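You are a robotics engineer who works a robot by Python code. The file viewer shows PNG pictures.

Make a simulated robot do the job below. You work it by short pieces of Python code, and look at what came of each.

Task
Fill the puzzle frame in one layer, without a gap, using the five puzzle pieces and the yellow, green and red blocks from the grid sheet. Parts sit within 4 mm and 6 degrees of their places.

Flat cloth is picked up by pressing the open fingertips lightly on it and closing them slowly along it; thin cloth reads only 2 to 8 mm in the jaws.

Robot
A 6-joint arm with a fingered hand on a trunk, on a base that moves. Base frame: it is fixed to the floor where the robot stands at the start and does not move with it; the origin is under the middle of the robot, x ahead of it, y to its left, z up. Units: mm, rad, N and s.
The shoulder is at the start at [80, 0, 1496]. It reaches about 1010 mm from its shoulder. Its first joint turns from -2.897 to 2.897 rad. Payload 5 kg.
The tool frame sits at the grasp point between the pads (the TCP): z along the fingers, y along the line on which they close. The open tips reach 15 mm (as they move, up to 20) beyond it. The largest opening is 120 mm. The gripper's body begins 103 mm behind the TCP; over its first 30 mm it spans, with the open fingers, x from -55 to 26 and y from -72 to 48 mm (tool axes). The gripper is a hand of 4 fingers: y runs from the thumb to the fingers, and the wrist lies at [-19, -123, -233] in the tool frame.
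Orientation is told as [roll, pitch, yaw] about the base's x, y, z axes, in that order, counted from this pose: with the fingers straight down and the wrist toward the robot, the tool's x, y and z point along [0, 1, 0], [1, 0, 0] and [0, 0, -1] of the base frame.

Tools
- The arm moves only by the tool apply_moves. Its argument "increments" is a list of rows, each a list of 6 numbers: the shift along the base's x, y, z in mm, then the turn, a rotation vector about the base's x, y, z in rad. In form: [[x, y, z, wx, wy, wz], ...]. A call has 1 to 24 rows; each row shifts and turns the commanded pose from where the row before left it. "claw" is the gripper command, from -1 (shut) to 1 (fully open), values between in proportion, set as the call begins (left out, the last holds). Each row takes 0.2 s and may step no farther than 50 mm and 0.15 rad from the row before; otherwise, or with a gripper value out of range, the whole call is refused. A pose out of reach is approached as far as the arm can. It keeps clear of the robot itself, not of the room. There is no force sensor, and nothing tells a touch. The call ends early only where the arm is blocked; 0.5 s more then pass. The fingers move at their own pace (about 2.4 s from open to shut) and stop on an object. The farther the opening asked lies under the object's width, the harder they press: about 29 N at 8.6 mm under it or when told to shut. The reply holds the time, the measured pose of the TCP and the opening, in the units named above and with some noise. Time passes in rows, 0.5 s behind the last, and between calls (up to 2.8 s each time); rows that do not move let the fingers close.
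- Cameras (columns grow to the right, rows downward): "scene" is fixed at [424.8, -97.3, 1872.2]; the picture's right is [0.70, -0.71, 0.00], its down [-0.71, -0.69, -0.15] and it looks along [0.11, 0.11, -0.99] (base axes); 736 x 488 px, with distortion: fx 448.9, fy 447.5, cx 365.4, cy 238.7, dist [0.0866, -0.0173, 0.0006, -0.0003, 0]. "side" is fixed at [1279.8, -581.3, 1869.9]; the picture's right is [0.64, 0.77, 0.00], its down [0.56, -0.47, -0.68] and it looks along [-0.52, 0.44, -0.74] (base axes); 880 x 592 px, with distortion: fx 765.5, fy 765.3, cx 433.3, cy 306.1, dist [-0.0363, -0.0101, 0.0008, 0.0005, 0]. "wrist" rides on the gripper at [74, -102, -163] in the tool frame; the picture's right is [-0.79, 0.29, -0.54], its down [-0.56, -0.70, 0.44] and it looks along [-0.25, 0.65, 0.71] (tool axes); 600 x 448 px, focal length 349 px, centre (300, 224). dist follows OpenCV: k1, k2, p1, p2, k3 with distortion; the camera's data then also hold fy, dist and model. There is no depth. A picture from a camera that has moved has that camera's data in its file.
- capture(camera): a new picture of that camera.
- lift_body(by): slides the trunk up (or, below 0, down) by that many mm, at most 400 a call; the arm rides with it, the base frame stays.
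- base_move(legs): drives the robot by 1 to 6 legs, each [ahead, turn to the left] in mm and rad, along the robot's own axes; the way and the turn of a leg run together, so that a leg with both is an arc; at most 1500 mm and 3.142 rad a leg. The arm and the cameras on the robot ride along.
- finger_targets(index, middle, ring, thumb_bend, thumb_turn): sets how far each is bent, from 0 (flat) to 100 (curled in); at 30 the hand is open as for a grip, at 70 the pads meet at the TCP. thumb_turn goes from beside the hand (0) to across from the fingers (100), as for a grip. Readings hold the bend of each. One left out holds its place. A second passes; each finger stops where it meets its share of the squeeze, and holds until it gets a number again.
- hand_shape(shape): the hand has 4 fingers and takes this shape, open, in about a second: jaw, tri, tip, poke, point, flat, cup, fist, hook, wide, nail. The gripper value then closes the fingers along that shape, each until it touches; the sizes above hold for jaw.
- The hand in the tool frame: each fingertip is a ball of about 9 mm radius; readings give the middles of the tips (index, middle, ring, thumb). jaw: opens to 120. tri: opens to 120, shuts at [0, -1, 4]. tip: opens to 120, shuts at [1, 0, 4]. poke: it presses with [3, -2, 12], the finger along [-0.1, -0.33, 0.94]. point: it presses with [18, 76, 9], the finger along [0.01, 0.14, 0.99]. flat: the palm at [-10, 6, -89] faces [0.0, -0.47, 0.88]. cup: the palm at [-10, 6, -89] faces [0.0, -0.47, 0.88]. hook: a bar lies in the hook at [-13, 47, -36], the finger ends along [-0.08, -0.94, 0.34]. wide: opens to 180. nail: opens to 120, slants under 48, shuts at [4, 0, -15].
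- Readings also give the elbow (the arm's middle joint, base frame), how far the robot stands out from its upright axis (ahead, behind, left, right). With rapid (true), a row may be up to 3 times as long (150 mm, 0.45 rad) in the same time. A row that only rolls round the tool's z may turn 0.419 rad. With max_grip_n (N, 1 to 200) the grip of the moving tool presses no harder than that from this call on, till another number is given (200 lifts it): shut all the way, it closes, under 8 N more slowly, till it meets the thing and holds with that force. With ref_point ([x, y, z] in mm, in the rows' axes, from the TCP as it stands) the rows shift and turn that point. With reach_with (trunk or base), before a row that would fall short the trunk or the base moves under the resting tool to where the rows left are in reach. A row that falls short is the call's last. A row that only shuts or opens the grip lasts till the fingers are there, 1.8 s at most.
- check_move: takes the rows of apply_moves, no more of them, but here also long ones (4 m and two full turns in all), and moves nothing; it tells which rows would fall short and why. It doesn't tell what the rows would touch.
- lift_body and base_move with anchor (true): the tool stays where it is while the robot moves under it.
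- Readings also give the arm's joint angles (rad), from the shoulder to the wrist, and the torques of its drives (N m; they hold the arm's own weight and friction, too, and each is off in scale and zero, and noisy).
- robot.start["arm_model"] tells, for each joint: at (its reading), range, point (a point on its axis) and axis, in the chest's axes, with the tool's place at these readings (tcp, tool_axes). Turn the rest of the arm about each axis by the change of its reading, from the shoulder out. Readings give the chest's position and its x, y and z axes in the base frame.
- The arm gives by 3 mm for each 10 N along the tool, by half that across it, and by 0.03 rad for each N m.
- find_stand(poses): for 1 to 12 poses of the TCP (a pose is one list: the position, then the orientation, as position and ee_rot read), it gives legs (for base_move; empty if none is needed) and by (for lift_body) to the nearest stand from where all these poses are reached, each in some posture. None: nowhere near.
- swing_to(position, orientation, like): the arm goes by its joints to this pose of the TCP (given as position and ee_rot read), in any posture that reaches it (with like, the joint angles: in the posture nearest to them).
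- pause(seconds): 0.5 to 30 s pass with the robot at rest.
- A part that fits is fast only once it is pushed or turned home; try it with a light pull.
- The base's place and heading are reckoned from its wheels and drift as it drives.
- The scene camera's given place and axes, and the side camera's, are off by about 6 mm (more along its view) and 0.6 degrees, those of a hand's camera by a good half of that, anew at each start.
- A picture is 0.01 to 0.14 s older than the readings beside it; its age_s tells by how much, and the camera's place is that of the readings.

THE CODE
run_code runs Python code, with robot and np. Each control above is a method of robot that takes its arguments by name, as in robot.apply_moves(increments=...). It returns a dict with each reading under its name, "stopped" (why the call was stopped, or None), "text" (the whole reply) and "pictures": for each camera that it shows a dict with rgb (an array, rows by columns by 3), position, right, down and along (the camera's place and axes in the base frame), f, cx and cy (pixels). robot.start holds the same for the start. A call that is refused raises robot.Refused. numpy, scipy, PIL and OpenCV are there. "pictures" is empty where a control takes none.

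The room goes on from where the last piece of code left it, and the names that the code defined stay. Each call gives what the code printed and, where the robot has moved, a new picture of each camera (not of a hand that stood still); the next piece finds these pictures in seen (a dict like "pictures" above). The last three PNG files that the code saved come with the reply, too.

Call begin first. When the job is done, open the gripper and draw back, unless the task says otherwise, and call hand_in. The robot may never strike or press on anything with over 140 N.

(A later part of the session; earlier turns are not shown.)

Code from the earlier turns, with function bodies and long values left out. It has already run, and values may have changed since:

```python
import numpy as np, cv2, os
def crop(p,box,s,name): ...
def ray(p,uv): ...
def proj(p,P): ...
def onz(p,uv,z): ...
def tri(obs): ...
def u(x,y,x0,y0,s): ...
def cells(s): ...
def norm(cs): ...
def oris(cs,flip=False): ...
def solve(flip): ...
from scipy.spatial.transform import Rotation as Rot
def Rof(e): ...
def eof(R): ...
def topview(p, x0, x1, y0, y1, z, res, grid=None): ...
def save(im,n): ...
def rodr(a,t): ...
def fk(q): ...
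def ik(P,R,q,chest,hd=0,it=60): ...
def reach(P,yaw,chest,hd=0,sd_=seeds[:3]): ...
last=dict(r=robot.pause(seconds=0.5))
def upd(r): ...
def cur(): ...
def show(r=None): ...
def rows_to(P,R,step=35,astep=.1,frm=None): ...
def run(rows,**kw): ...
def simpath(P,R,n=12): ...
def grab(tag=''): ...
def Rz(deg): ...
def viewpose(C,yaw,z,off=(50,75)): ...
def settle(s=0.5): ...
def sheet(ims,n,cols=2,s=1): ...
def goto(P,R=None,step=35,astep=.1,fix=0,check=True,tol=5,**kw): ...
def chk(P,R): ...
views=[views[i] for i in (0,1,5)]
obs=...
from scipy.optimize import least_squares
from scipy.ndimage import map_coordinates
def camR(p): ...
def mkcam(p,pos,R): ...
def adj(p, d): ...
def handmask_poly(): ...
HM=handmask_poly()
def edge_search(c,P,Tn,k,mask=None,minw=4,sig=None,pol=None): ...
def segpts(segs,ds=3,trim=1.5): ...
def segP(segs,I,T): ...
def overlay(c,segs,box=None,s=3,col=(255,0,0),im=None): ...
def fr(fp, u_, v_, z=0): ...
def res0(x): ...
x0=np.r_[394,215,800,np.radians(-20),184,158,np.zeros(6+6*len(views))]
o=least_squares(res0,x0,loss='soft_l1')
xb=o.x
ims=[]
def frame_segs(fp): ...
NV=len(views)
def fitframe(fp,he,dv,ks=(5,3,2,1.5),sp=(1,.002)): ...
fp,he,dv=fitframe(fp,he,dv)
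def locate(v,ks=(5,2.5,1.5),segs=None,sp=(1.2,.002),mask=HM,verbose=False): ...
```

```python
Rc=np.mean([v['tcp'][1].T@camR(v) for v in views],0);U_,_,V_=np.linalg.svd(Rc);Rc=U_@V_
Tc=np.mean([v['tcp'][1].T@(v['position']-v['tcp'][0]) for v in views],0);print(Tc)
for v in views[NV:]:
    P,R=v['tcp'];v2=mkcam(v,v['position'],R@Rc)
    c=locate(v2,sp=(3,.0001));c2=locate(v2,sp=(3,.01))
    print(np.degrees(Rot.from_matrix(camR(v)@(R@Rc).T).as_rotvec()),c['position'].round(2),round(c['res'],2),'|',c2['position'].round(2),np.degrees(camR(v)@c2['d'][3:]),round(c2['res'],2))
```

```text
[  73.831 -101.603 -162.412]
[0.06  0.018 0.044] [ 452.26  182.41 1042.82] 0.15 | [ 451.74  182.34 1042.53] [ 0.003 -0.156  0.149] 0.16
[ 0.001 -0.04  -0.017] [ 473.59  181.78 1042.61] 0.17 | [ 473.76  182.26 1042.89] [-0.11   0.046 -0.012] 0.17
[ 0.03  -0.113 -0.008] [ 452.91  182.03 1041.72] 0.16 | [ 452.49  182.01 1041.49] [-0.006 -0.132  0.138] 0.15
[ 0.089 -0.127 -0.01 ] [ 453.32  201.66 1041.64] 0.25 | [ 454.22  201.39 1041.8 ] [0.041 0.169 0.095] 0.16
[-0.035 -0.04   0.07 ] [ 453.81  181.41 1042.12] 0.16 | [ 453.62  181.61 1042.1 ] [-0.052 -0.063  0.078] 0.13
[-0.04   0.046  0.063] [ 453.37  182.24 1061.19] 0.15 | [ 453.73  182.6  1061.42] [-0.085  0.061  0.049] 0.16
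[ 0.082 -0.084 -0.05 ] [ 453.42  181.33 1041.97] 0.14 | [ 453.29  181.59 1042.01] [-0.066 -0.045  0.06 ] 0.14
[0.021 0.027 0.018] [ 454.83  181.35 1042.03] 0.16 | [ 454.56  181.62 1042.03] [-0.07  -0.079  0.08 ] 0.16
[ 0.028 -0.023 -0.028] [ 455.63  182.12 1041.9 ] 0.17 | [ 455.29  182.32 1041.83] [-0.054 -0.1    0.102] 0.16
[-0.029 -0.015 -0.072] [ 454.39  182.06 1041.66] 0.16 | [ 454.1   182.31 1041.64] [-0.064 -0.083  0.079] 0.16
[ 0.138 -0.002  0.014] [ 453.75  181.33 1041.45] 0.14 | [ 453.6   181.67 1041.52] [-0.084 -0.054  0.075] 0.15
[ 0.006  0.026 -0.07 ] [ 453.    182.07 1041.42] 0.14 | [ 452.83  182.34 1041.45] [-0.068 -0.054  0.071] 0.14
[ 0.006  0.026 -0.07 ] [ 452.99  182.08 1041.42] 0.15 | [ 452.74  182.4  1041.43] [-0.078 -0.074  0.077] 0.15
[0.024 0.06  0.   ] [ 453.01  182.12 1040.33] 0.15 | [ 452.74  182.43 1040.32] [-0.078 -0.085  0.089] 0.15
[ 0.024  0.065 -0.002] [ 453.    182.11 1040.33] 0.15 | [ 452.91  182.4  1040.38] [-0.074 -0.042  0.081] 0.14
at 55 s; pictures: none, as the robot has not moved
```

```python
try:
    import matplotlib;matplotlib.use('Agg');import matplotlib.pyplot as plt;print('mpl ok')
except Exception as e: print(e);plt=None
from scipy.ndimage import gaussian_filter1d
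from scipy.signal import find_peaks
def tof(P): 
    d=np.array(P)-fp[:3];a=fp[3];return np.array([np.cos(a)*d[0]+np.sin(a)*d[1],-np.sin(a)*d[0]+np.cos(a)*d[1],d[2]])
cams=[adj(adj(views[i],dv[i]),he) for i in range(NV)]+[locate(views[NV])]
L,W=fp[4:6];s=np.arange(-3,32,.1)
walls={'c0':(lambda s,t:(s,t),(50,140),lambda c:c[0]),'c5':(lambda s,t:(L-s,t),(25,140),lambda c:L-c[0]),'r4':(lambda s,t:(t,s),(50,165),lambda c:c[1]),'r0':(lambda s,t:(t,W-s),(25,165),lambda c:W-c[1])}
for wn,(f,(t0,t1),off) in walls.items():
    rows=[]
    for c in cams:
        S_,T_=np.meshgrid(s,np.arange(t0,t1,1.));u_,v_=f(S_.ravel(),T_.ravel())
        uv=proj(c,fr(fp,u_,v_,np.zeros(u_.size)).T);ii=np.clip(np.round(uv).astype(int),0,[599,447])
        ok=((uv>2).all(1)&(uv<[597,445]).all(1)&~HM[ii[:,1],ii[:,0]]).reshape(S_.shape).all(1)
        if ok.sum()<15: continue
        g=map_coordinates(c['rgb'].mean(2),[uv[:,1],uv[:,0]],order=3).reshape(S_.shape)[ok].mean(0)
        d=gaussian_filter1d(g,2,order=1)*10;pk,_=find_peaks(np.abs(d),height=5,prominence=3)
        cf=tof(c['position']);rows.append(((off(cf)-14)/cf[2],[(round(s[p],1),int(d[p])) for p in pk]))
    print(wn)
    for k,l in sorted(rows): print('  k=%.2f'%k,[(float(a),b) for a,b in l])
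```

```text
No module named 'matplotlib'
c0
  k=-0.36 [(-2.7, -13), (-1.8, 5), (0.0, 57), (0.9, -19), (12.4, -39), (15.9, 10), (17.8, 11)]
  k=-0.32 [(-2.8, 7), (-2.3, -6), (-1.6, 6), (0.0, 67), (0.9, -15), (11.4, 9), (12.4, -61), (14.5, 6), (16.8, 12)]
  k=-0.29 [(-2.7, 14), (0.0, 50), (1.0, -14), (12.5, -35), (16.0, 11), (18.2, 15)]
  k=-0.16 [(-1.2, 22), (0.0, 64), (0.8, -17), (12.4, -47), (13.7, -50), (15.5, 6), (19.2, 17)]
  k=0.21 [(0.1, 34), (11.8, -36), (13.9, -54), (16.0, -9), (18.4, 8), (22.9, 16)]
  k=0.30 [(0.1, 23), (12.1, -24), (14.1, -58), (16.9, -13), (19.2, 7), (24.1, 17)]
  k=0.38 [(0.2, 16), (12.4, -14), (14.4, -69), (18.0, -16), (25.5, 16)]
  k=0.63 [(0.2, 17), (11.4, -31), (14.6, -49), (20.5, -8), (28.0, 15)]
  k=0.86 [(0.0, 37), (11.5, -58), (13.3, 5), (15.1, -44), (29.8, 19)]
c5
  k=-0.17 [(-2.3, -6), (-1.4, 16), (0.0, 71), (9.1, 5), (11.2, 40), (12.2, -70), (13.6, 33)]
  k=0.06 [(-2.7, -5), (0.0, 48), (11.4, 29), (12.4, -24), (13.7, -51), (14.7, 14), (17.1, 5)]
  k=0.16 [(0.0, 46), (11.3, 24), (13.9, -60), (15.5, 34), (19.6, 6)]
  k=0.39 [(0.0, 23), (11.5, 33), (14.3, -74), (17.9, 17), (21.7, 7)]
  k=0.44 [(0.0, 18), (11.5, 35), (14.4, -73), (18.6, 19), (22.1, 7)]
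  k=0.55 [(0.1, 15), (11.5, 33), (14.6, -71), (19.6, 20), (22.4, 6)]
  k=0.84 [(-0.2, 12), (11.3, -13), (12.9, 6), (15.1, -52), (20.8, -7), (22.7, 39), (26.6, 7)]
  k=0.84 [(-0.1, 11), (12.4, 7), (15.1, -57), (20.4, -6), (22.7, 37)]
  k=1.01 [(-0.4, 7), (10.4, -9), (12.4, 17), (15.5, -63), (22.3, -6), (24.5, 27), (28.9, 6)]
  k=1.04 [(-0.1, 7), (12.6, 9), (15.6, -52), (22.6, -5), (24.9, 28)]
r4
  k=-0.11 [(0.0, 110), (10.9, -32), (11.5, 33), (12.2, -44), (13.6, 50), (17.5, 6)]
  k=-0.11 [(-1.5, -5), (0.0, 102), (0.8, -6), (10.9, -26), (11.6, 77), (12.3, -60), (13.1, -48), (13.9, 13), (15.1, 7), (17.2, 6)]
  k=-0.08 [(0.0, 86), (1.0, -6), (10.8, -21), (11.6, 58), (13.1, -50), (13.9, 12), (17.0, 7)]
  k=-0.08 [(0.0, 115), (0.8, -6), (10.9, -33), (11.6, 79), (12.3, -63), (13.1, -58), (13.8, 28), (15.2, 8), (17.3, 9), (23.1, 6)]
  k=0.07 [(-1.0, -10), (0.0, 166), (0.9, -9), (10.2, 5), (11.2, -104), (13.4, -69), (14.3, 141), (16.9, 7)]
  k=0.14 [(-0.8, -5), (0.4, 26), (11.0, -7), (11.9, 13), (14.0, -56), (15.4, 23), (18.6, 13)]
  k=0.27 [(0.2, 22), (11.4, -29), (14.1, -50), (16.5, 43), (20.7, 12)]
  k=0.33 [(0.0, 32), (11.5, -19), (14.1, -43), (17.1, 29), (21.2, 12)]
  k=0.38 [(-1.2, -5), (0.0, 52), (11.3, -39), (12.4, 14), (14.1, -58), (16.5, -7), (17.7, 39), (19.9, 24)]
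r0
  k=0.18 [(0.6, 44), (2.2, -42), (3.3, 11), (4.1, -9), (5.0, 12), (6.0, -18), (7.1, 44), (8.7, -48), (10.0, 15), (11.1, -51), (13.3, -33), (14.9, 32), (19.2, 7)]
  k=0.19 [(0.8, 40), (2.5, -44), (3.6, 13), (4.5, -8), (5.3, 11), (6.3, -18), (7.4, 46), (9.0, -40), (10.3, 18), (11.5, -68), (13.6, -37), (15.2, 72)]
  k=0.23 [(0.8, 38), (2.5, -43), (3.5, 14), (4.4, -12), (5.3, 15), (6.3, -21), (7.4, 48), (9.0, -36), (10.2, 11), (11.5, -70), (13.5, -30), (15.6, 69), (18.4, 7)]
  k=0.42 [(-1.1, -10), (0.4, 49), (2.1, -42), (3.2, 11), (4.1, -6), (5.0, 11), (5.9, -16), (7.0, 46), (8.6, -46), (10.1, 33), (11.4, -68), (13.6, -36), (16.0, -6), (17.5, 47), (21.1, 7)]
  k=0.50 [(0.5, 42), (2.0, -41), (4.8, 10), (5.8, -12), (7.0, 42), (8.5, -43), (10.0, 60), (11.4, -82), (13.7, -38), (16.6, -7), (18.3, 69)]
  k=0.52 [(-1.0, -5), (0.5, 39), (2.1, -38), (3.2, 8), (4.0, -6), (5.0, 9), (5.9, -13), (7.0, 41), (8.6, -44), (10.2, 41), (11.5, -59), (13.8, -38), (17.2, -5), (18.6, 32)]
  k=0.53 [(0.4, 37), (2.0, -33), (4.8, 5), (5.7, -7), (6.9, 36), (8.6, -41), (10.1, 39), (11.5, -52), (13.7, -41), (17.0, -6), (18.6, 39)]
  k=0.64 [(0.4, 36), (1.9, -35), (4.8, 6), (5.7, -9), (6.9, 37), (8.5, -40), (10.2, 35), (11.5, -53), (13.9, -42), (18.4, -6), (19.9, 28)]
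  k=0.65 [(0.4, 36), (2.0, -34), (5.7, -7), (6.9, 36), (8.5, -40), (10.1, 30), (11.6, -48), (13.9, -41), (18.4, -6), (20.0, 24)]
  k=0.68 [(0.4, 32), (2.0, -29), (5.7, -5), (7.0, 31), (8.6, -37), (10.2, 39), (11.7, -48), (14.0, -39), (18.6, -7), (20.3, 45)]
at 55 s; pictures: none, as the robot has not moved
```

```python
goto([660,100,920],20);goto([680,-60,920],-20)
r=upd(robot.lift_body(by=-170,anchor=True));show()
tv=[]
for P,yaw in [([720,-90,900],-20),([800,-100,900],-20),([880,-130,900],-20),([900,-100,900],25),([800,-80,900],25),([800,10,900],-60)]:
    try: goto(P,yaw);settle();tv.append(grab('tray'));show()
    except RuntimeError as e: print(e)
sheet(tv,'a.png')
```

```text
t 62.0 P [679.7, -61.1, 919.5] rot [ -0.29   0.06 -20.23] w 35.0 q [0.096, 0.157, 0.0, 2.234, -0.161, -1.759, 0.171] elb [299.4, -8.7, 932.7] chest [117.8, 0.2, 1325.5]
t 63.4 P [716.4, -86.2, 899.5] rot [  0.11   0.   -19.48] w 35.0 q [0.161, 0.211, 0.0, 2.084, -0.106, -1.655, 0.136] elb [319.0, -21.2, 937.7] chest [117.6, 0.2, 1325.6]
t 65.0 P [801.0, -101.8, 899.3] rot [  0.06   0.   -20.17] w 35.0 q [0.157, 0.389, 0.0, 1.812, -0.113, -1.562, 0.155] elb [383.8, -29.8, 960.5] chest [117.7, 0.3, 1326.4]
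t 66.5 P [880.4, -131.3, 898.8] rot [ -0.23   0.   -20.05] w 35.0 q [0.187, 0.576, 0.0, 1.491, -0.101, -1.426, 0.141] elb [447.9, -50.1, 1003.6] chest [117.7, 0.1, 1325.2]
t 69.0 P [901.6, -100.7, 902.7] rot [ 0.11 -0.29 24.92] w 35.0 q [0.274, 0.71, 0.0, 1.246, 0.412, -1.445, -0.656] elb [480.5, -78.9, 1041.7] chest [117.6, 0.1, 1325.2]
t 70.5 P [799.7, -79.6, 899.8] rot [-0.06  0.06 25.04] w 35.0 q [0.286, 0.461, 0.0, 1.689, 0.408, -1.632, -0.588] elb [404.8, -63.4, 979.3] chest [117.0, -1.0, 1325.8]
t 74.4 P [800.3, 10.6, 899.1] rot [ -0.06  -0.06 -59.93] w 35.0 q [-0.206, 0.496, 0.0, 1.63, -0.635, -1.836, 0.99] elb [420.0, 46.2, 988.5] chest [117.8, -0.7, 1326.1]
at 74 s; pictures: scene, wrist, side, a.png
```

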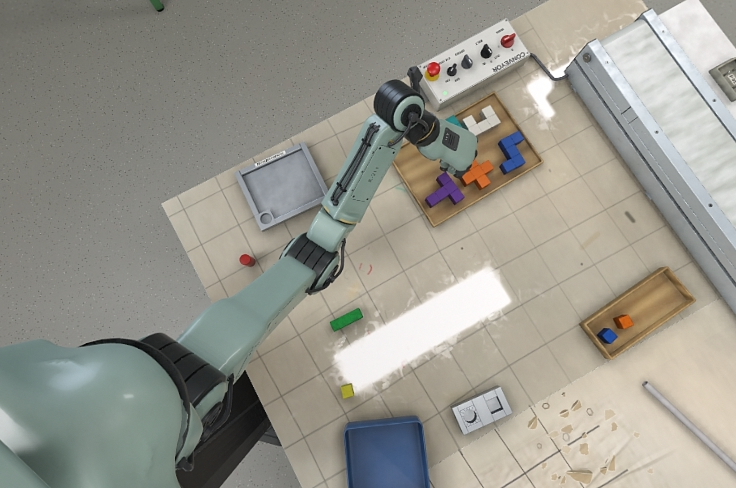

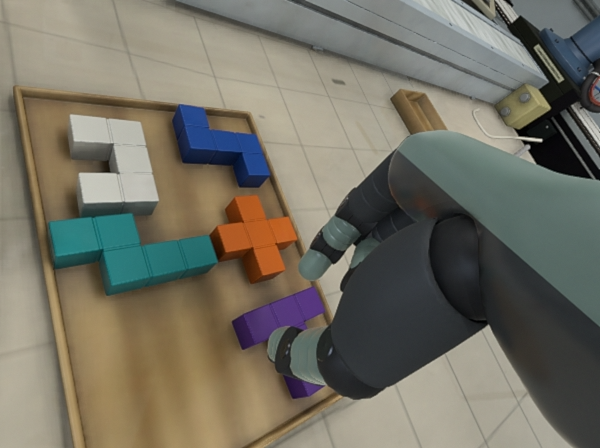

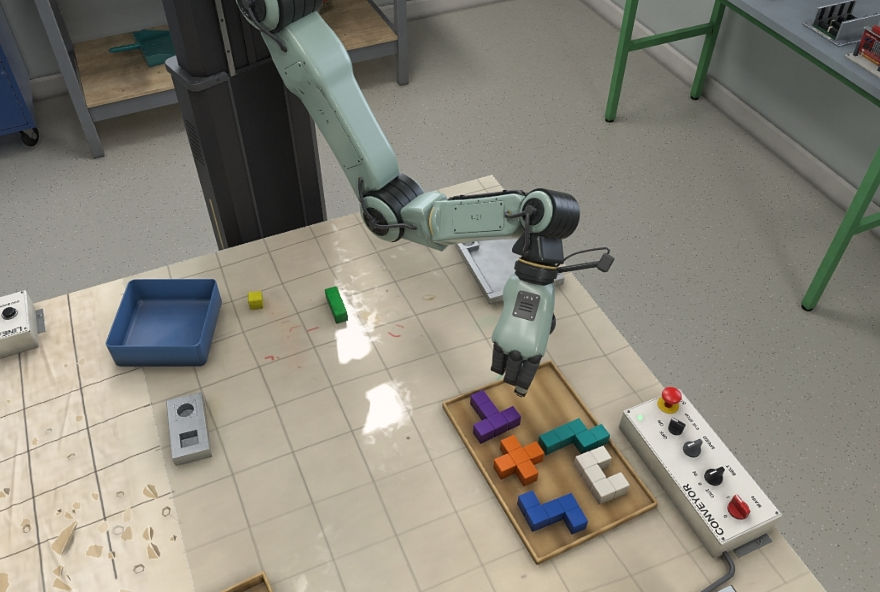

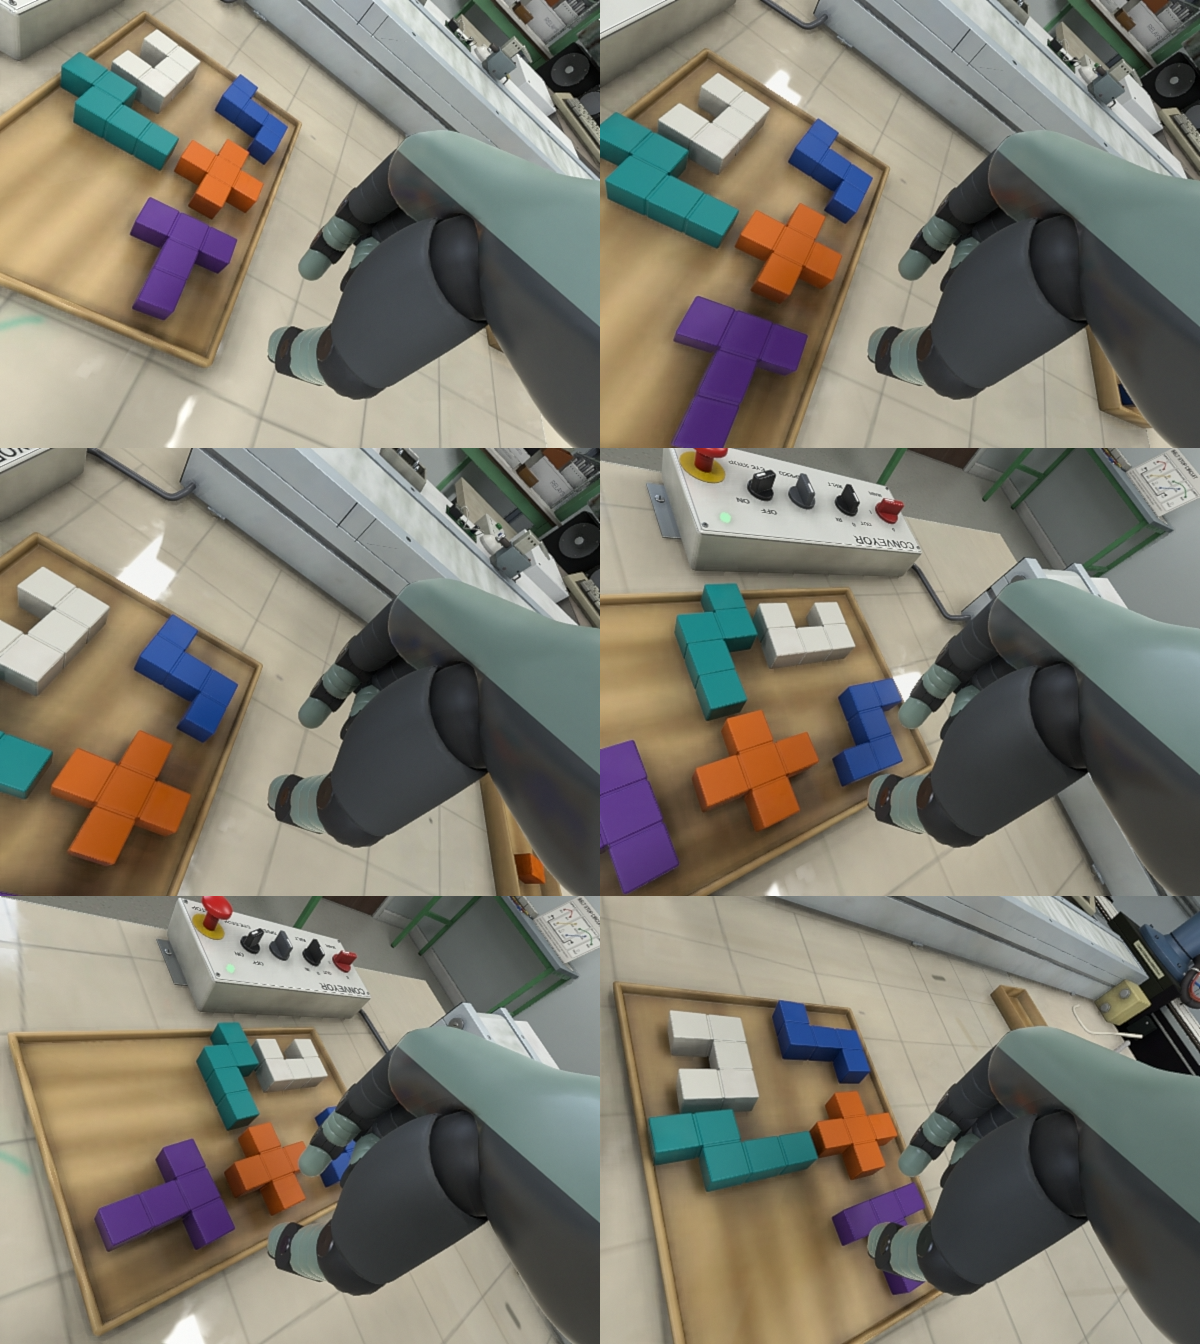

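```python
SOL=['TNNNUU','TTTNNU','TXYZUU','XXXZZZ','RXGGGZ']
CELLS={k:[(c,4-r) for r in range(5) for c in range(6) if SOL[r][c]==k] for k in 'TNUXYZG'}
CEN={k:np.mean(v,0) for k,v in CELLS.items()}
def outline(k):
    cs=set(CELLS[k]);E={}
    for (a,b) in cs:
        if (a,b-1) not in cs:E[(a,b)]=(a+1,b)
        if (a+1,b) not in cs:E[(a+1,b)]=(a+1,b+1)
        if (a,b+1) not in cs:E[(a+1,b+1)]=(a,b+1)
        if (a-1,b) not in cs:E[(a,b+1)]=(a,b)
    p=min(E);o=[p]
    while E[o[-1]]!=p:o.append(E[o[-1]])
    o=np.array(o,float);d1=o-np.roll(o,1,0);d2=np.roll(o,-1,0)-o;cr=d1[:,0]*d2[:,1]-d1[:,1]*d2[:,0];m=cr!=0
    inw=np.stack([-d1[:,1],d1[:,0]],1)+np.stack([-d2[:,1],d2[:,0]],1)
    return o[m]-.5-CEN[k],inw[m],cr[m]>0
OUT={k:outline(k) for k in CELLS}
DIM={k:[26.7,.7,22] for k in CELLS}  # pitch, inset, height
def poly(k,dim=None):
    p,g,h=dim if dim is not None else DIM[k];o,inw,cv=OUT[k];return o*p+inw*g
def lsegs(k,dim=None,bottom=True):  # local: origin at centroid of the top face
    p,g,h=dim if dim is not None else DIM[k];q=poly(k,dim);n=len(q);s=[]
    for i in range(n):
        a,b=q[i],q[(i+1)%n];s.append(([*a,0],[*b,0]))
    for i in range(n):
        if OUT[k][2][i]: s.append(([*q[i],0],[*q[i],-h]))
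    if bottom:
        for i in range(n):
            a,b=q[i],q[(i+1)%n];s.append(([*a,-h],[*b,-h]))
    return np.array(s,float)
def lboxes(k,dim=None):
    p,g,h=dim if dim is not None else DIM[k];B=[];cs=CELLS[k]
    for (a,b) in cs:
        c=(np.array([a,b])-CEN[k])*p;B.append((np.r_[c-p/2+g,-h],np.r_[c+p/2-g,0]))
        for d in ((1,0),(0,1)):
            if (a+d[0],b+d[1]) in cs: B.append((np.r_[c-p/2+g,-h],np.r_[c+np.array(d)*p+p/2-g,0]))
    return B
def pR(x): return rodr([0,0,1],x[3])@(Rot.from_rotvec([x[4],x[5],0]).as_matrix() if len(x)>4 else np.eye(3))
def world(x,Pl): return Pl@pR(x).T+x[:3]
def occluded(cpos,P,k,x,shr=.4,dim=None):
    R=pR(x);o=(P-x[:3])@R;d=(cpos-x[:3])@R-o;d=np.where(np.abs(d)<1e-9,1e-9,d);hit=np.zeros(len(P),bool)
    for lo,hi in lboxes(k,dim):
        t1=(lo+shr-o)/d;t2=(hi-shr-o)/d;tn=np.minimum(t1,t2).max(1);tf=np.maximum(t1,t2).min(1);hit|=(tn<tf)&(tf>0)&(tn<1)
    return hit
def cmask(rgb,k):
    hsv=cv2.cvtColor(rgb,cv2.COLOR_RGB2HSV).astype(int);H,S_,V=hsv[...,0],hsv[...,1],hsv[...,2]
    if k=='T':m=(H>125)&(H<150)&(S_>90)
    if k=='N':m=(H>82)&(H<98)&(S_>120)
    if k=='Z':m=(H>103)&(H<122)&(S_>130)
    if k=='X':m=(H>4)&(H<15)&(S_>170)&(V>90)
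    if k=='U':m=(S_<30)&(V>120)
    if k=='G':m=(H>55)&(H<80)&(S_>120)
    if k=='Y':m=(H>23)&(H<38)&(S_>140)
    if k=='R':m=((H>172)|(H<4))&(S_>140)
    return m
def sil(c,k,x,dim=None):
    m=np.zeros(c['rgb'].shape[:2],np.uint8)
    for lo,hi in lboxes(k,dim):
        C=np.array([[a,b,z] for a in (lo[0],hi[0]) for b in (lo[1],hi[1]) for z in (lo[2],hi[2])])
        uv=np.clip(proj(c,world(x,C)),-2000,2000);cv2.fillConvexPoly(m,cv2.convexHull((uv*16).astype(np.int32)),1,8,4)
    return m>0
from scipy.optimize import minimize
def coarse(cs,k,x0,free=(0,1,3),st=(6,6,4,.12,.05,.05),mask=None):
    mask=HM if mask is None else mask
    Ms=[cmask(c['rgb'],k)&~mask for c in cs];x0=np.array(x0,float);free=list(free)
    def f(y):
        x=x0.copy();x[free]=y;e=0
        for c,M in zip(cs,Ms):
            s=sil(c,k,x)&~mask;e+=(s&~M).sum()-(s&M).sum()
        return e
    sx=np.vstack([x0[free],x0[free]+np.diag(np.array(st)[free])])
    o=minimize(f,x0[free],method='Nelder-Mead',options=dict(initial_simplex=sx,xatol=.02,fatol=2,maxfev=300));x=x0.copy();x[free]=o.x;return x
tc=[adj(v,he) for v in tv]
fa=fp[3];PO={}
for k,uv,rot in [('T',(192,235),190),('N',(108,105),88),('U',(163,68),-85),('Z',(250,118),90),('X',(220,175),0)]:
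    x=np.r_[onz(tc[0],uv,808)[0],fa+np.radians(rot)]
    for it in range(2):x=coarse(tc,k,x,free=(0,1,2,3))
    PO[k]=x;print(k,x[:3],np.degrees(x[3]))
def vis_segs(c,k,x,others=None):
    sg=world(x,lsegs(k));I,T=segpts(sg,2,0);P,_=segP(sg,I,T);oc=occluded(c['position'],P,k,x)
    for k2,x2 in (others or {}).items():
        if k2!=k: oc|=occluded(c['position'],P,k2,x2)
    return [(P[j],P[j+1]) for j in range(len(P)-1) if I[j]==I[j+1] and not oc[j] and not oc[j+1]]
sheet([overlay(tc[i],sum([vis_segs(tc[i],k,PO[k],PO) for k in PO],[]),(0,40,340,448),2.2,(255,255,0)) for i in (1,2,3,5)],'a.png')
```

```text
T [776.198 -32.354 807.894] 169.18294927555414
N [895.192  44.825 805.264] 75.80148770966491
U [974.244  22.791 806.276] -106.35365456343223
Z [964.964 -82.559 805.639] 72.00236033058341
X [865.2   -56.263 807.392] -14.319441639455524
at 74 s; pictures: a.png
```

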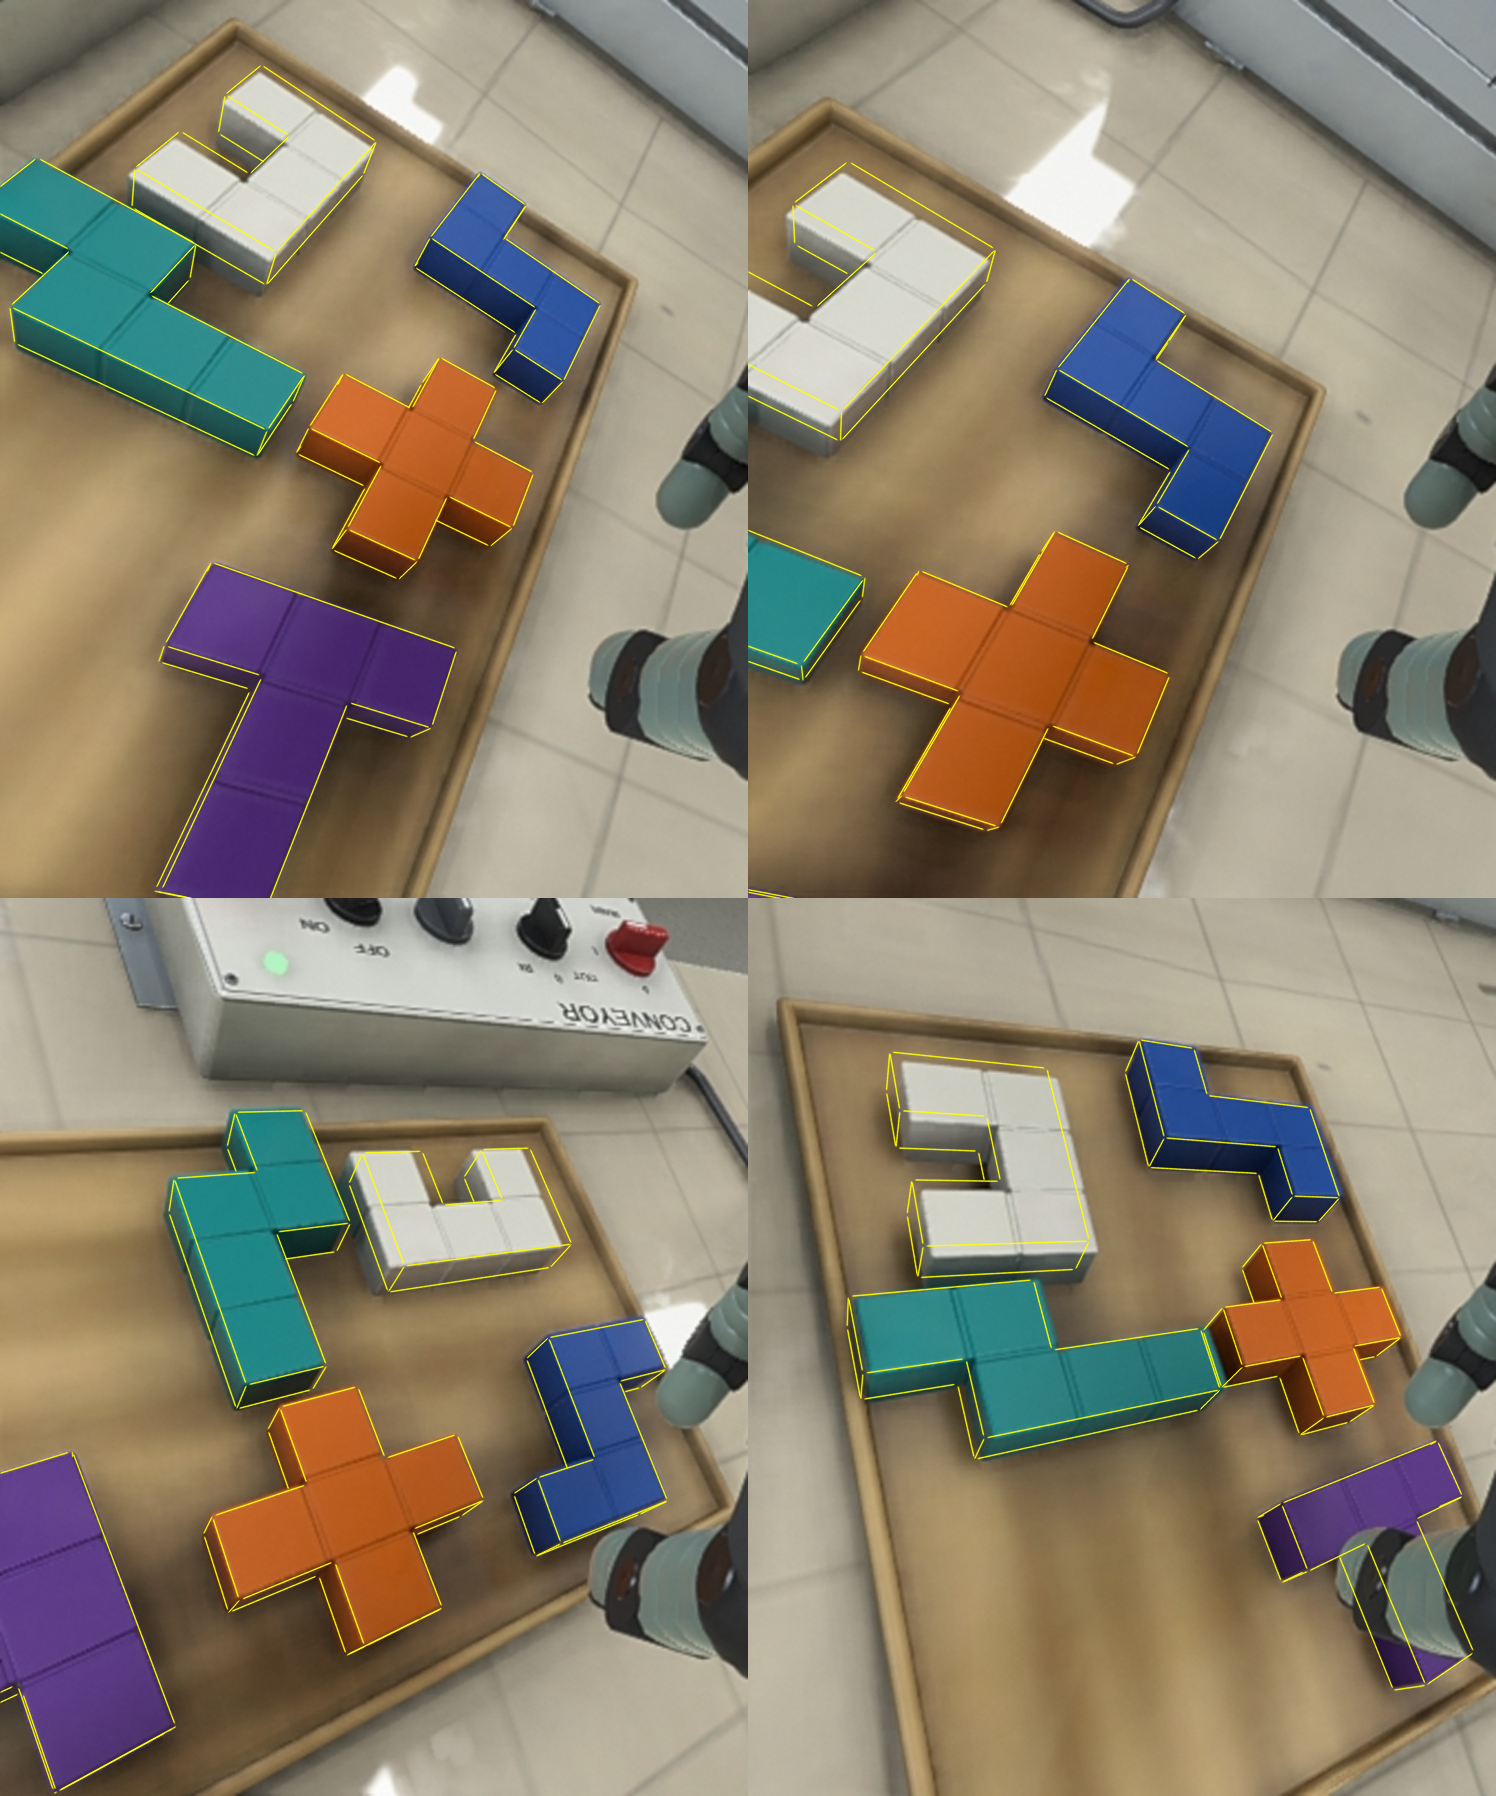

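```python
def piece_obs(c,k,x,kk,others=None,mask=None,bottom=True,ds=2):
    mask=HM if mask is None else mask
    ls=lsegs(k,bottom=bottom);I,T=segpts(ls,ds,2);P,Tn=segP(world(x,ls),I,T);oc=occluded(c['position'],P,k,x)
    for k2,x2 in (others or {}).items():
        if k2!=k: oc|=occluded(c['position'],P,k2,x2,shr=-.5)
    ok,uv,n,b=edge_search(c,P,Tn,kk,mask);ok&=~oc
    # drop samples that have another visible parallel edge very near
    q=proj(c,P);vis=np.where(~oc)[0];D=np.linalg.norm(q[:,None]-q[None,vis],axis=2);near=((D<2.5)&(I[:,None]!=I[None,vis])).any(1);ok&=~near
    nz=len(poly(k));w=np.minimum(b/15,1)*np.where(I>=len(ls)-nz,.5 if bottom else 1,1)
    return I[ok],T[ok],uv[ok],n[ok],w[ok]
keys='TNUZX';PO['U'][:2]+=[-4,-3]
for k in keys: PO[k]=np.r_[PO[k][:4],0,0]
dt=np.zeros((len(tv),6));dim=np.array([26.7,.7,22])
for kk in (6,4,2.5,2,1.5):
    O={(i,k):piece_obs(adj(adj(v,dt[i]),he),k,PO[k],kk,PO) for i,v in enumerate(tv) for k in keys}
    def res(x):
        out=[];cs=[adj(adj(v,x[33+6*i:39+6*i]),he) for i,v in enumerate(tv)]
        for j,k in enumerate(keys):
            sg=world(x[3+6*j:9+6*j],lsegs(k,x[:3]))
            for i in range(len(tv)):
                I,T,uv,n,w=O[i,k]
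                if len(I): out.append(((proj(cs[i],segP(sg,I,T)[0])-uv)*n).sum(1)*w)
        return np.r_[np.concatenate(out),1.*x[33:]/np.tile([.8]*3+[.001]*3,len(tv))]
    o=least_squares(res,np.r_[dim,np.concatenate([PO[k] for k in keys]),dt.ravel()],loss='soft_l1',f_scale=.3,x_scale='jac',max_nfev=30)
    dim=o.x[:3];dt=o.x[33:].reshape(-1,6)
    for j,k in enumerate(keys):PO[k]=o.x[3+6*j:9+6*j];DIM[k]=list(dim)
    print(kk,dim,np.median(np.abs(o.fun)))
for k in keys:print(k,PO[k][:3],np.degrees(PO[k][3:]))
print(dt)
tc=[adj(adj(v,dt[i]),he) for i,v in enumerate(tv)]
sheet([overlay(tc[i],sum([vis_segs(tc[i],k,PO[k],PO) for k in PO],[]),(0,60,280,360),2.7,(255,255,0)) for i in (1,2,3,5)],'a.png')
```

```text
6 [26.51   0.677 24.192] 0.14423554668139718
4 [26.513  0.677 24.281] 0.13646400003342038
2.5 [26.508  0.677 24.272] 0.1290104386626418
2 [26.516  0.677 24.277] 0.1269766814453542
1.5 [26.519  0.681 24.29 ] 0.1260076125056716
T [776.403 -32.251 808.827] [168.758   0.579   0.02 ]
N [893.005  44.377 808.456] [76.29  -0.312  0.28 ]
U [967.492  23.113 808.435] [-107.2      0.272    0.089]
Z [963.198 -81.282 808.511] [72.16  -0.444  0.21 ]
X [864.53  -55.758 808.634] [-14.481  -0.067  -0.284]
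[[ 0.08  -0.465  1.048  0.    -0.    -0.   ]
 [-0.471  0.009 -0.08   0.001  0.001 -0.001]
 [ 0.112  0.046 -0.397 -0.    -0.     0.001]
 [ 0.008 -0.004  0.126 -0.     0.     0.   ]
 [ 0.456  0.237 -0.891 -0.001 -0.001  0.   ]
 [-0.258  0.807  0.032  0.001 -0.     0.   ]]
at 74 s; pictures: a.png
```

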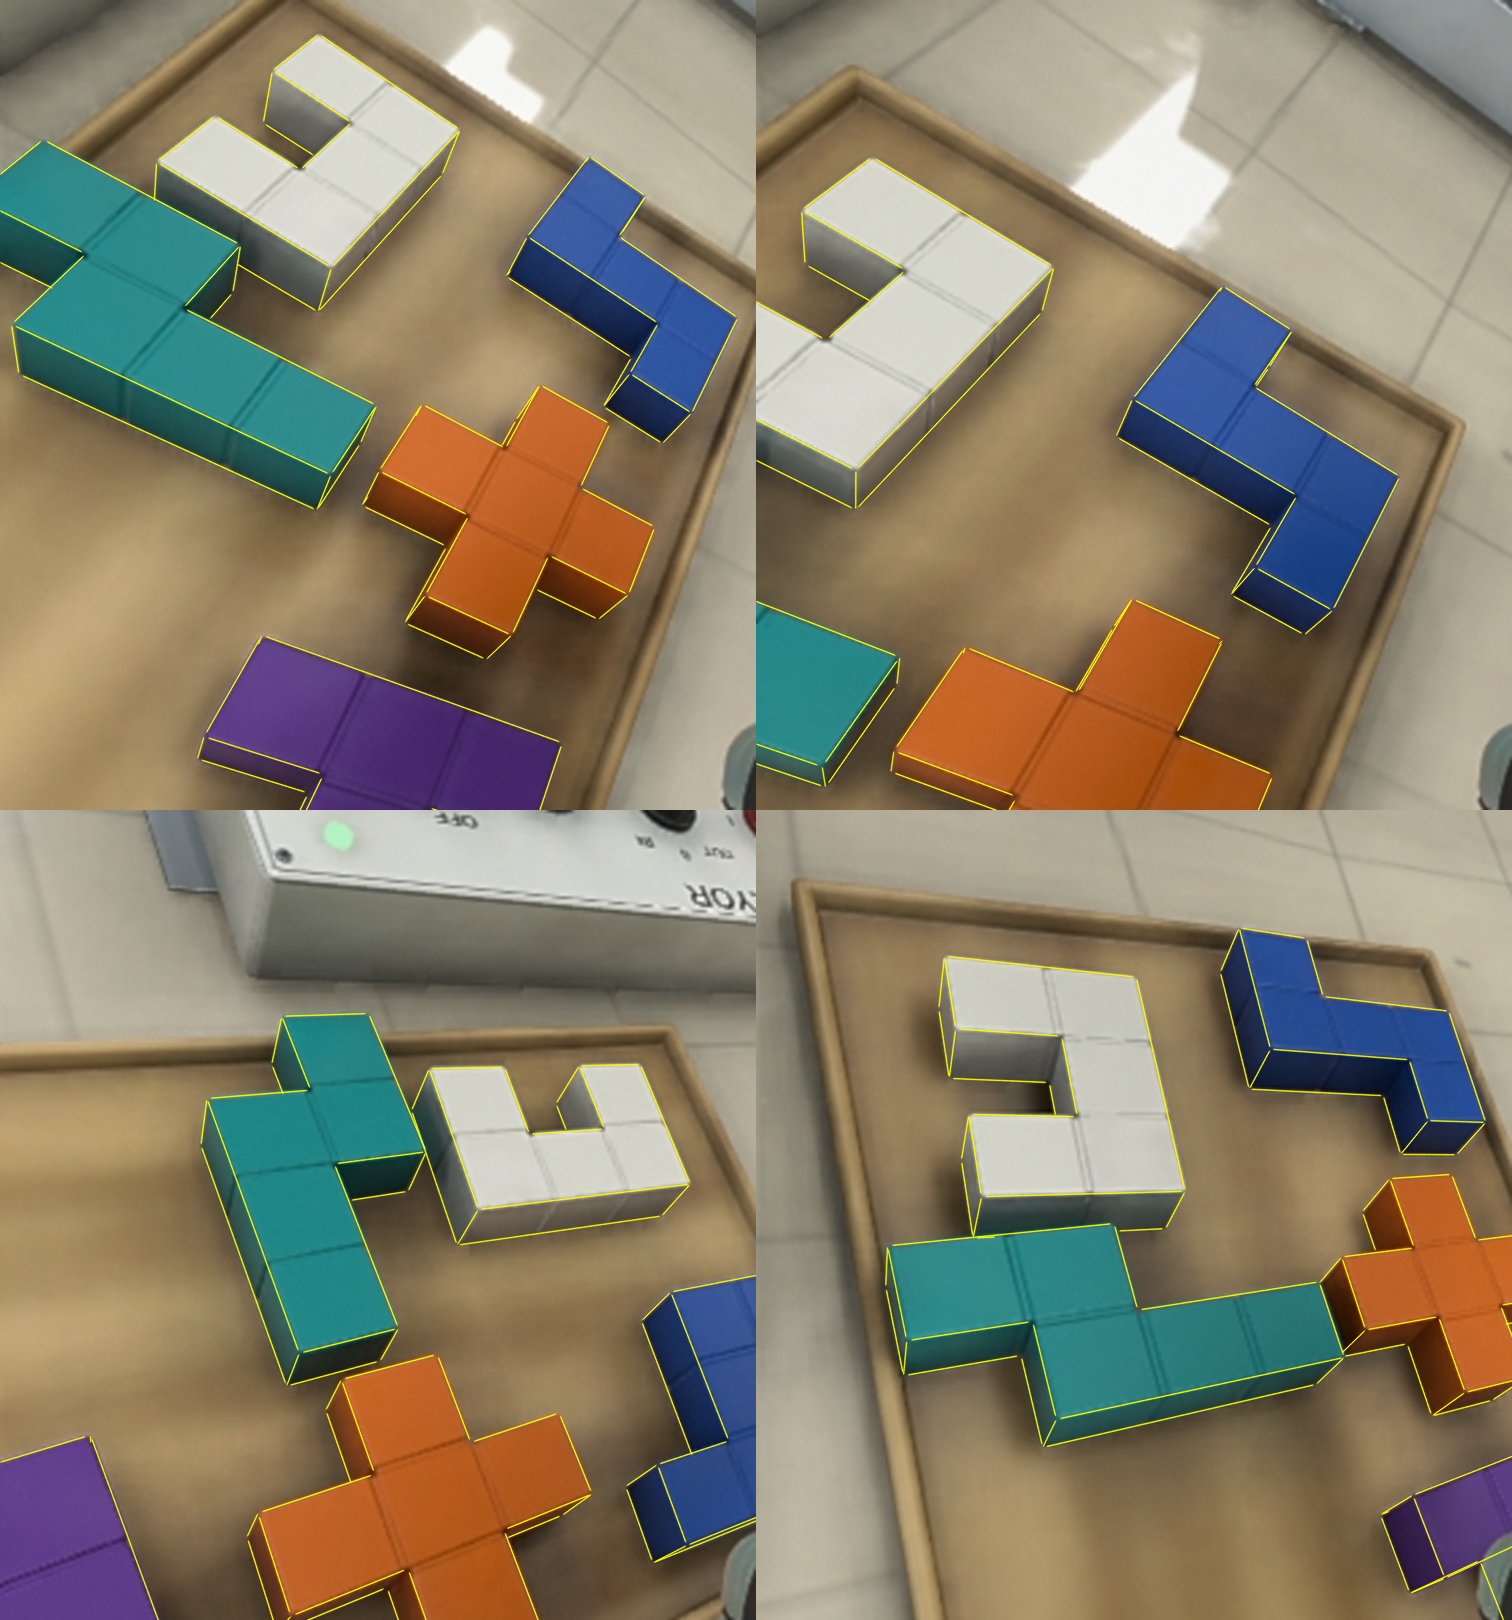

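```python
for k in CELLS: DIM[k]=[26.5,.7,24.7]
print(last['r']['fingertips'],last['r']['width'])
def fs(P,yaw):
    r=robot.find_stand(poses=[list(map(float,P))+[0,0,float(np.radians(yaw))]]);return ('%d'%r['by'] if r['legs']==[] else 'x')
yaws=[-110,-95,-80,-65,-20,25,70,85,100,115,130]
print(' '*12,*['%5d'%y for y in yaws])
for P in [(600,-50),(650,-100),(650,-200),(600,-200),(600,50),(700,-200),(776,-32)]:
    print('%12s'%(P,),*['%5s'%fs([*P,803],y) for y in yaws])
def fcell(c,v,z=0): return fr(fp,93.75+26.5*(c-2.5),80.3+26.5*(v-2),z)
for k,(c,v),y in [('T',(1,3),-19.5),('N',(2.8,3.5),70.5),('U',(4.6,3),70.5),('G',(3,0),-19.5),('G',(3,0),70.5),('Z',(4,1),-19.5),('X',(1,1),25.5),('Y',(2,2),-19.5),('R',(-.2,-.2),-19.5)]:
    print(k,fcell(c,v),fs(fcell(c,v,10),y),fs(fcell(c,v,50),y))
```

```text
[[1.3, 26.4, 4.0], [-10.8, -4.2, -55.0], [-33.3, -7.9, -65.1], [-0.1, -28.3, 3.5]] 35.0
              -110   -95   -80   -65   -20    25    70    85   100   115   130
  (600, -50)   100   100     0     0     0     0     0   100     x     x     x
 (650, -100)     x     0     0     0     0     0     0     x     x     x     x
 (650, -200)     0     0     0     0     0     0     0     x     x     x     x
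 (600, -200)     0     0     0     0     0     0     x     x     x     x     x
   (600, 50)     x   100   100     0     0     0     0     0   100   100     x
 (700, -200)     0     0     0     0     0     0     x     x     x     x     x
  (776, -32)     0     x  -100     0     0     0  -100     x     x     x     x
T [480.926 298.572 798.943] 0 0
N [530.316 295.176 798.943] 0 0
U [570.878 266.793 798.943] 0 0
G [504.417 205.957 798.943] 0 0
G [504.417 205.957 798.943] 0 0
Z [538.231 222.116 798.943] 0 0
X [463.271 248.599 798.943] 0 0
Y [497.085 264.758 798.943] 0 0
R [422.694 229.208 798.943] 0 100
at 74 s; pictures: scene, wrist, side
```

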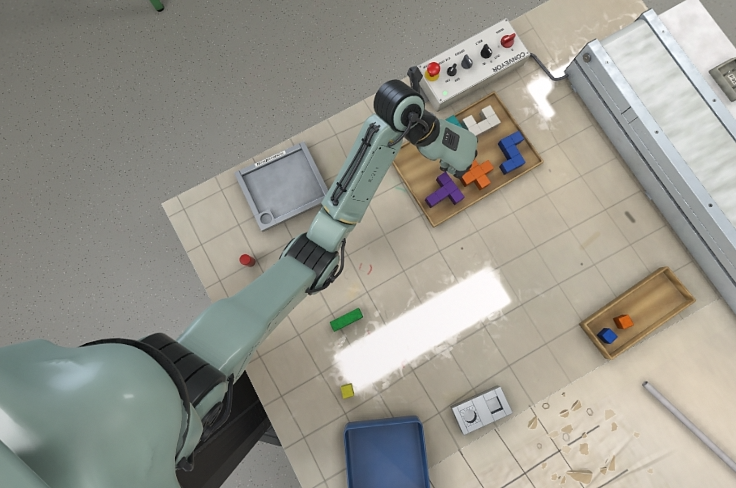

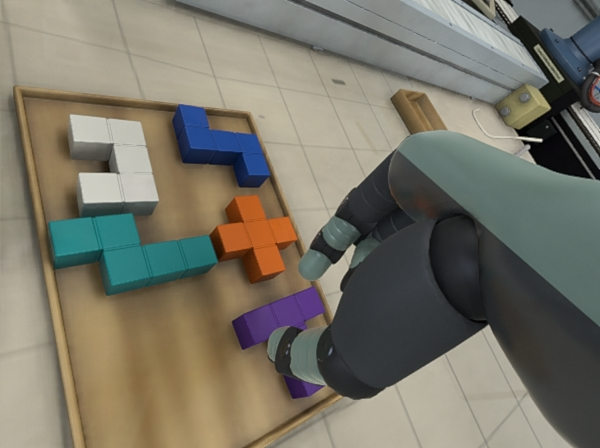

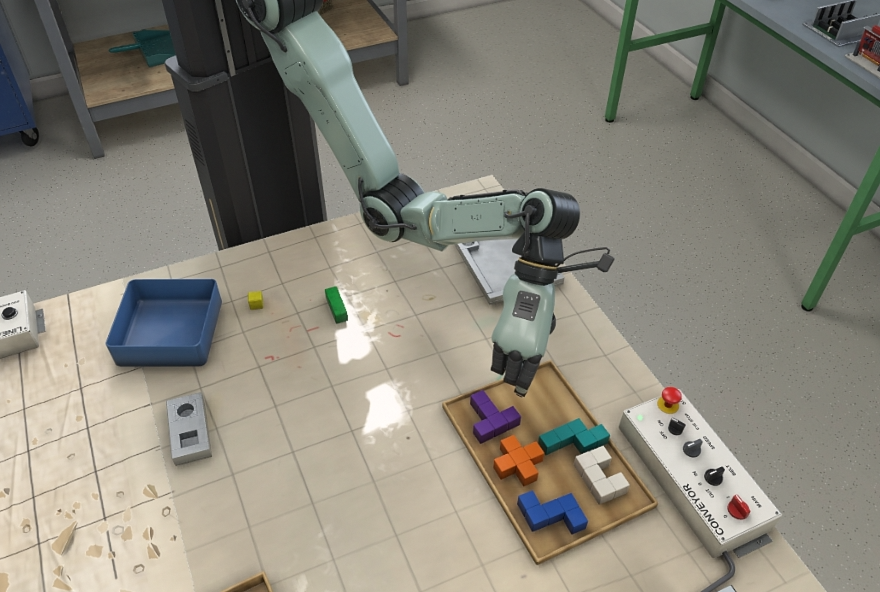

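```python
def lp(k,c,v,z=0): return np.r_[(np.array([c,v])-CEN[k])*26.5,z]
g=world(PO['T'][:4],lp('T',1.0,3));print(g)
for y in (60,65,70,75,79): print(y,fs([g[0],g[1],806],y),fs([g[0],g[1],850],y))
for y in (-101,-95,-90): print(y,fs([g[0],g[1],806],y),fs([g[0],g[1],850],y))
print('rim',tri([(tc[0],np.array((208,364))),(tc[4],np.array((96,436)))]),tri([(tc[4],np.array((12,136))),(tc[0],np.array((0,272)))])[0], tri([(tc[1],np.array((107,50))),(tc[2],np.array((37,87))),(tc[5],np.array((15,87))),(tc[3],np.array((249,143)))]))
def multi(cs,box,z,res,n,segs=None,cols=2):
    sheet([topview(c,*box,z,res) for c in cs],n,cols)
im=topview(tc[0],690,1060,-160,150,795,.4,50);im2=topview(tc[4],690,1060,-160,150,795,.4,50);sheet([im,im2],'a.png')
```

```text
[766.006 -30.185 808.827]
60 -100 0
65 -100 0
70 -100 -100
75 -100 x
79 x x
-101 0 x
-95 0 x
-90 0 0
rim (array([696.287, -71.399, 792.328]), [array([0. , 0.2]), array([ 0.2, -0.2])]) [706.722  47.614 916.003] (array([1059.865,   56.774,  786.665]), [array([0.1, 0.8]), array([ 1.3, -0.3]), array([-0. ,  0.6]), array([-0.2, -0.9])])
at 74 s; pictures: scene, wrist, side, a.png
```

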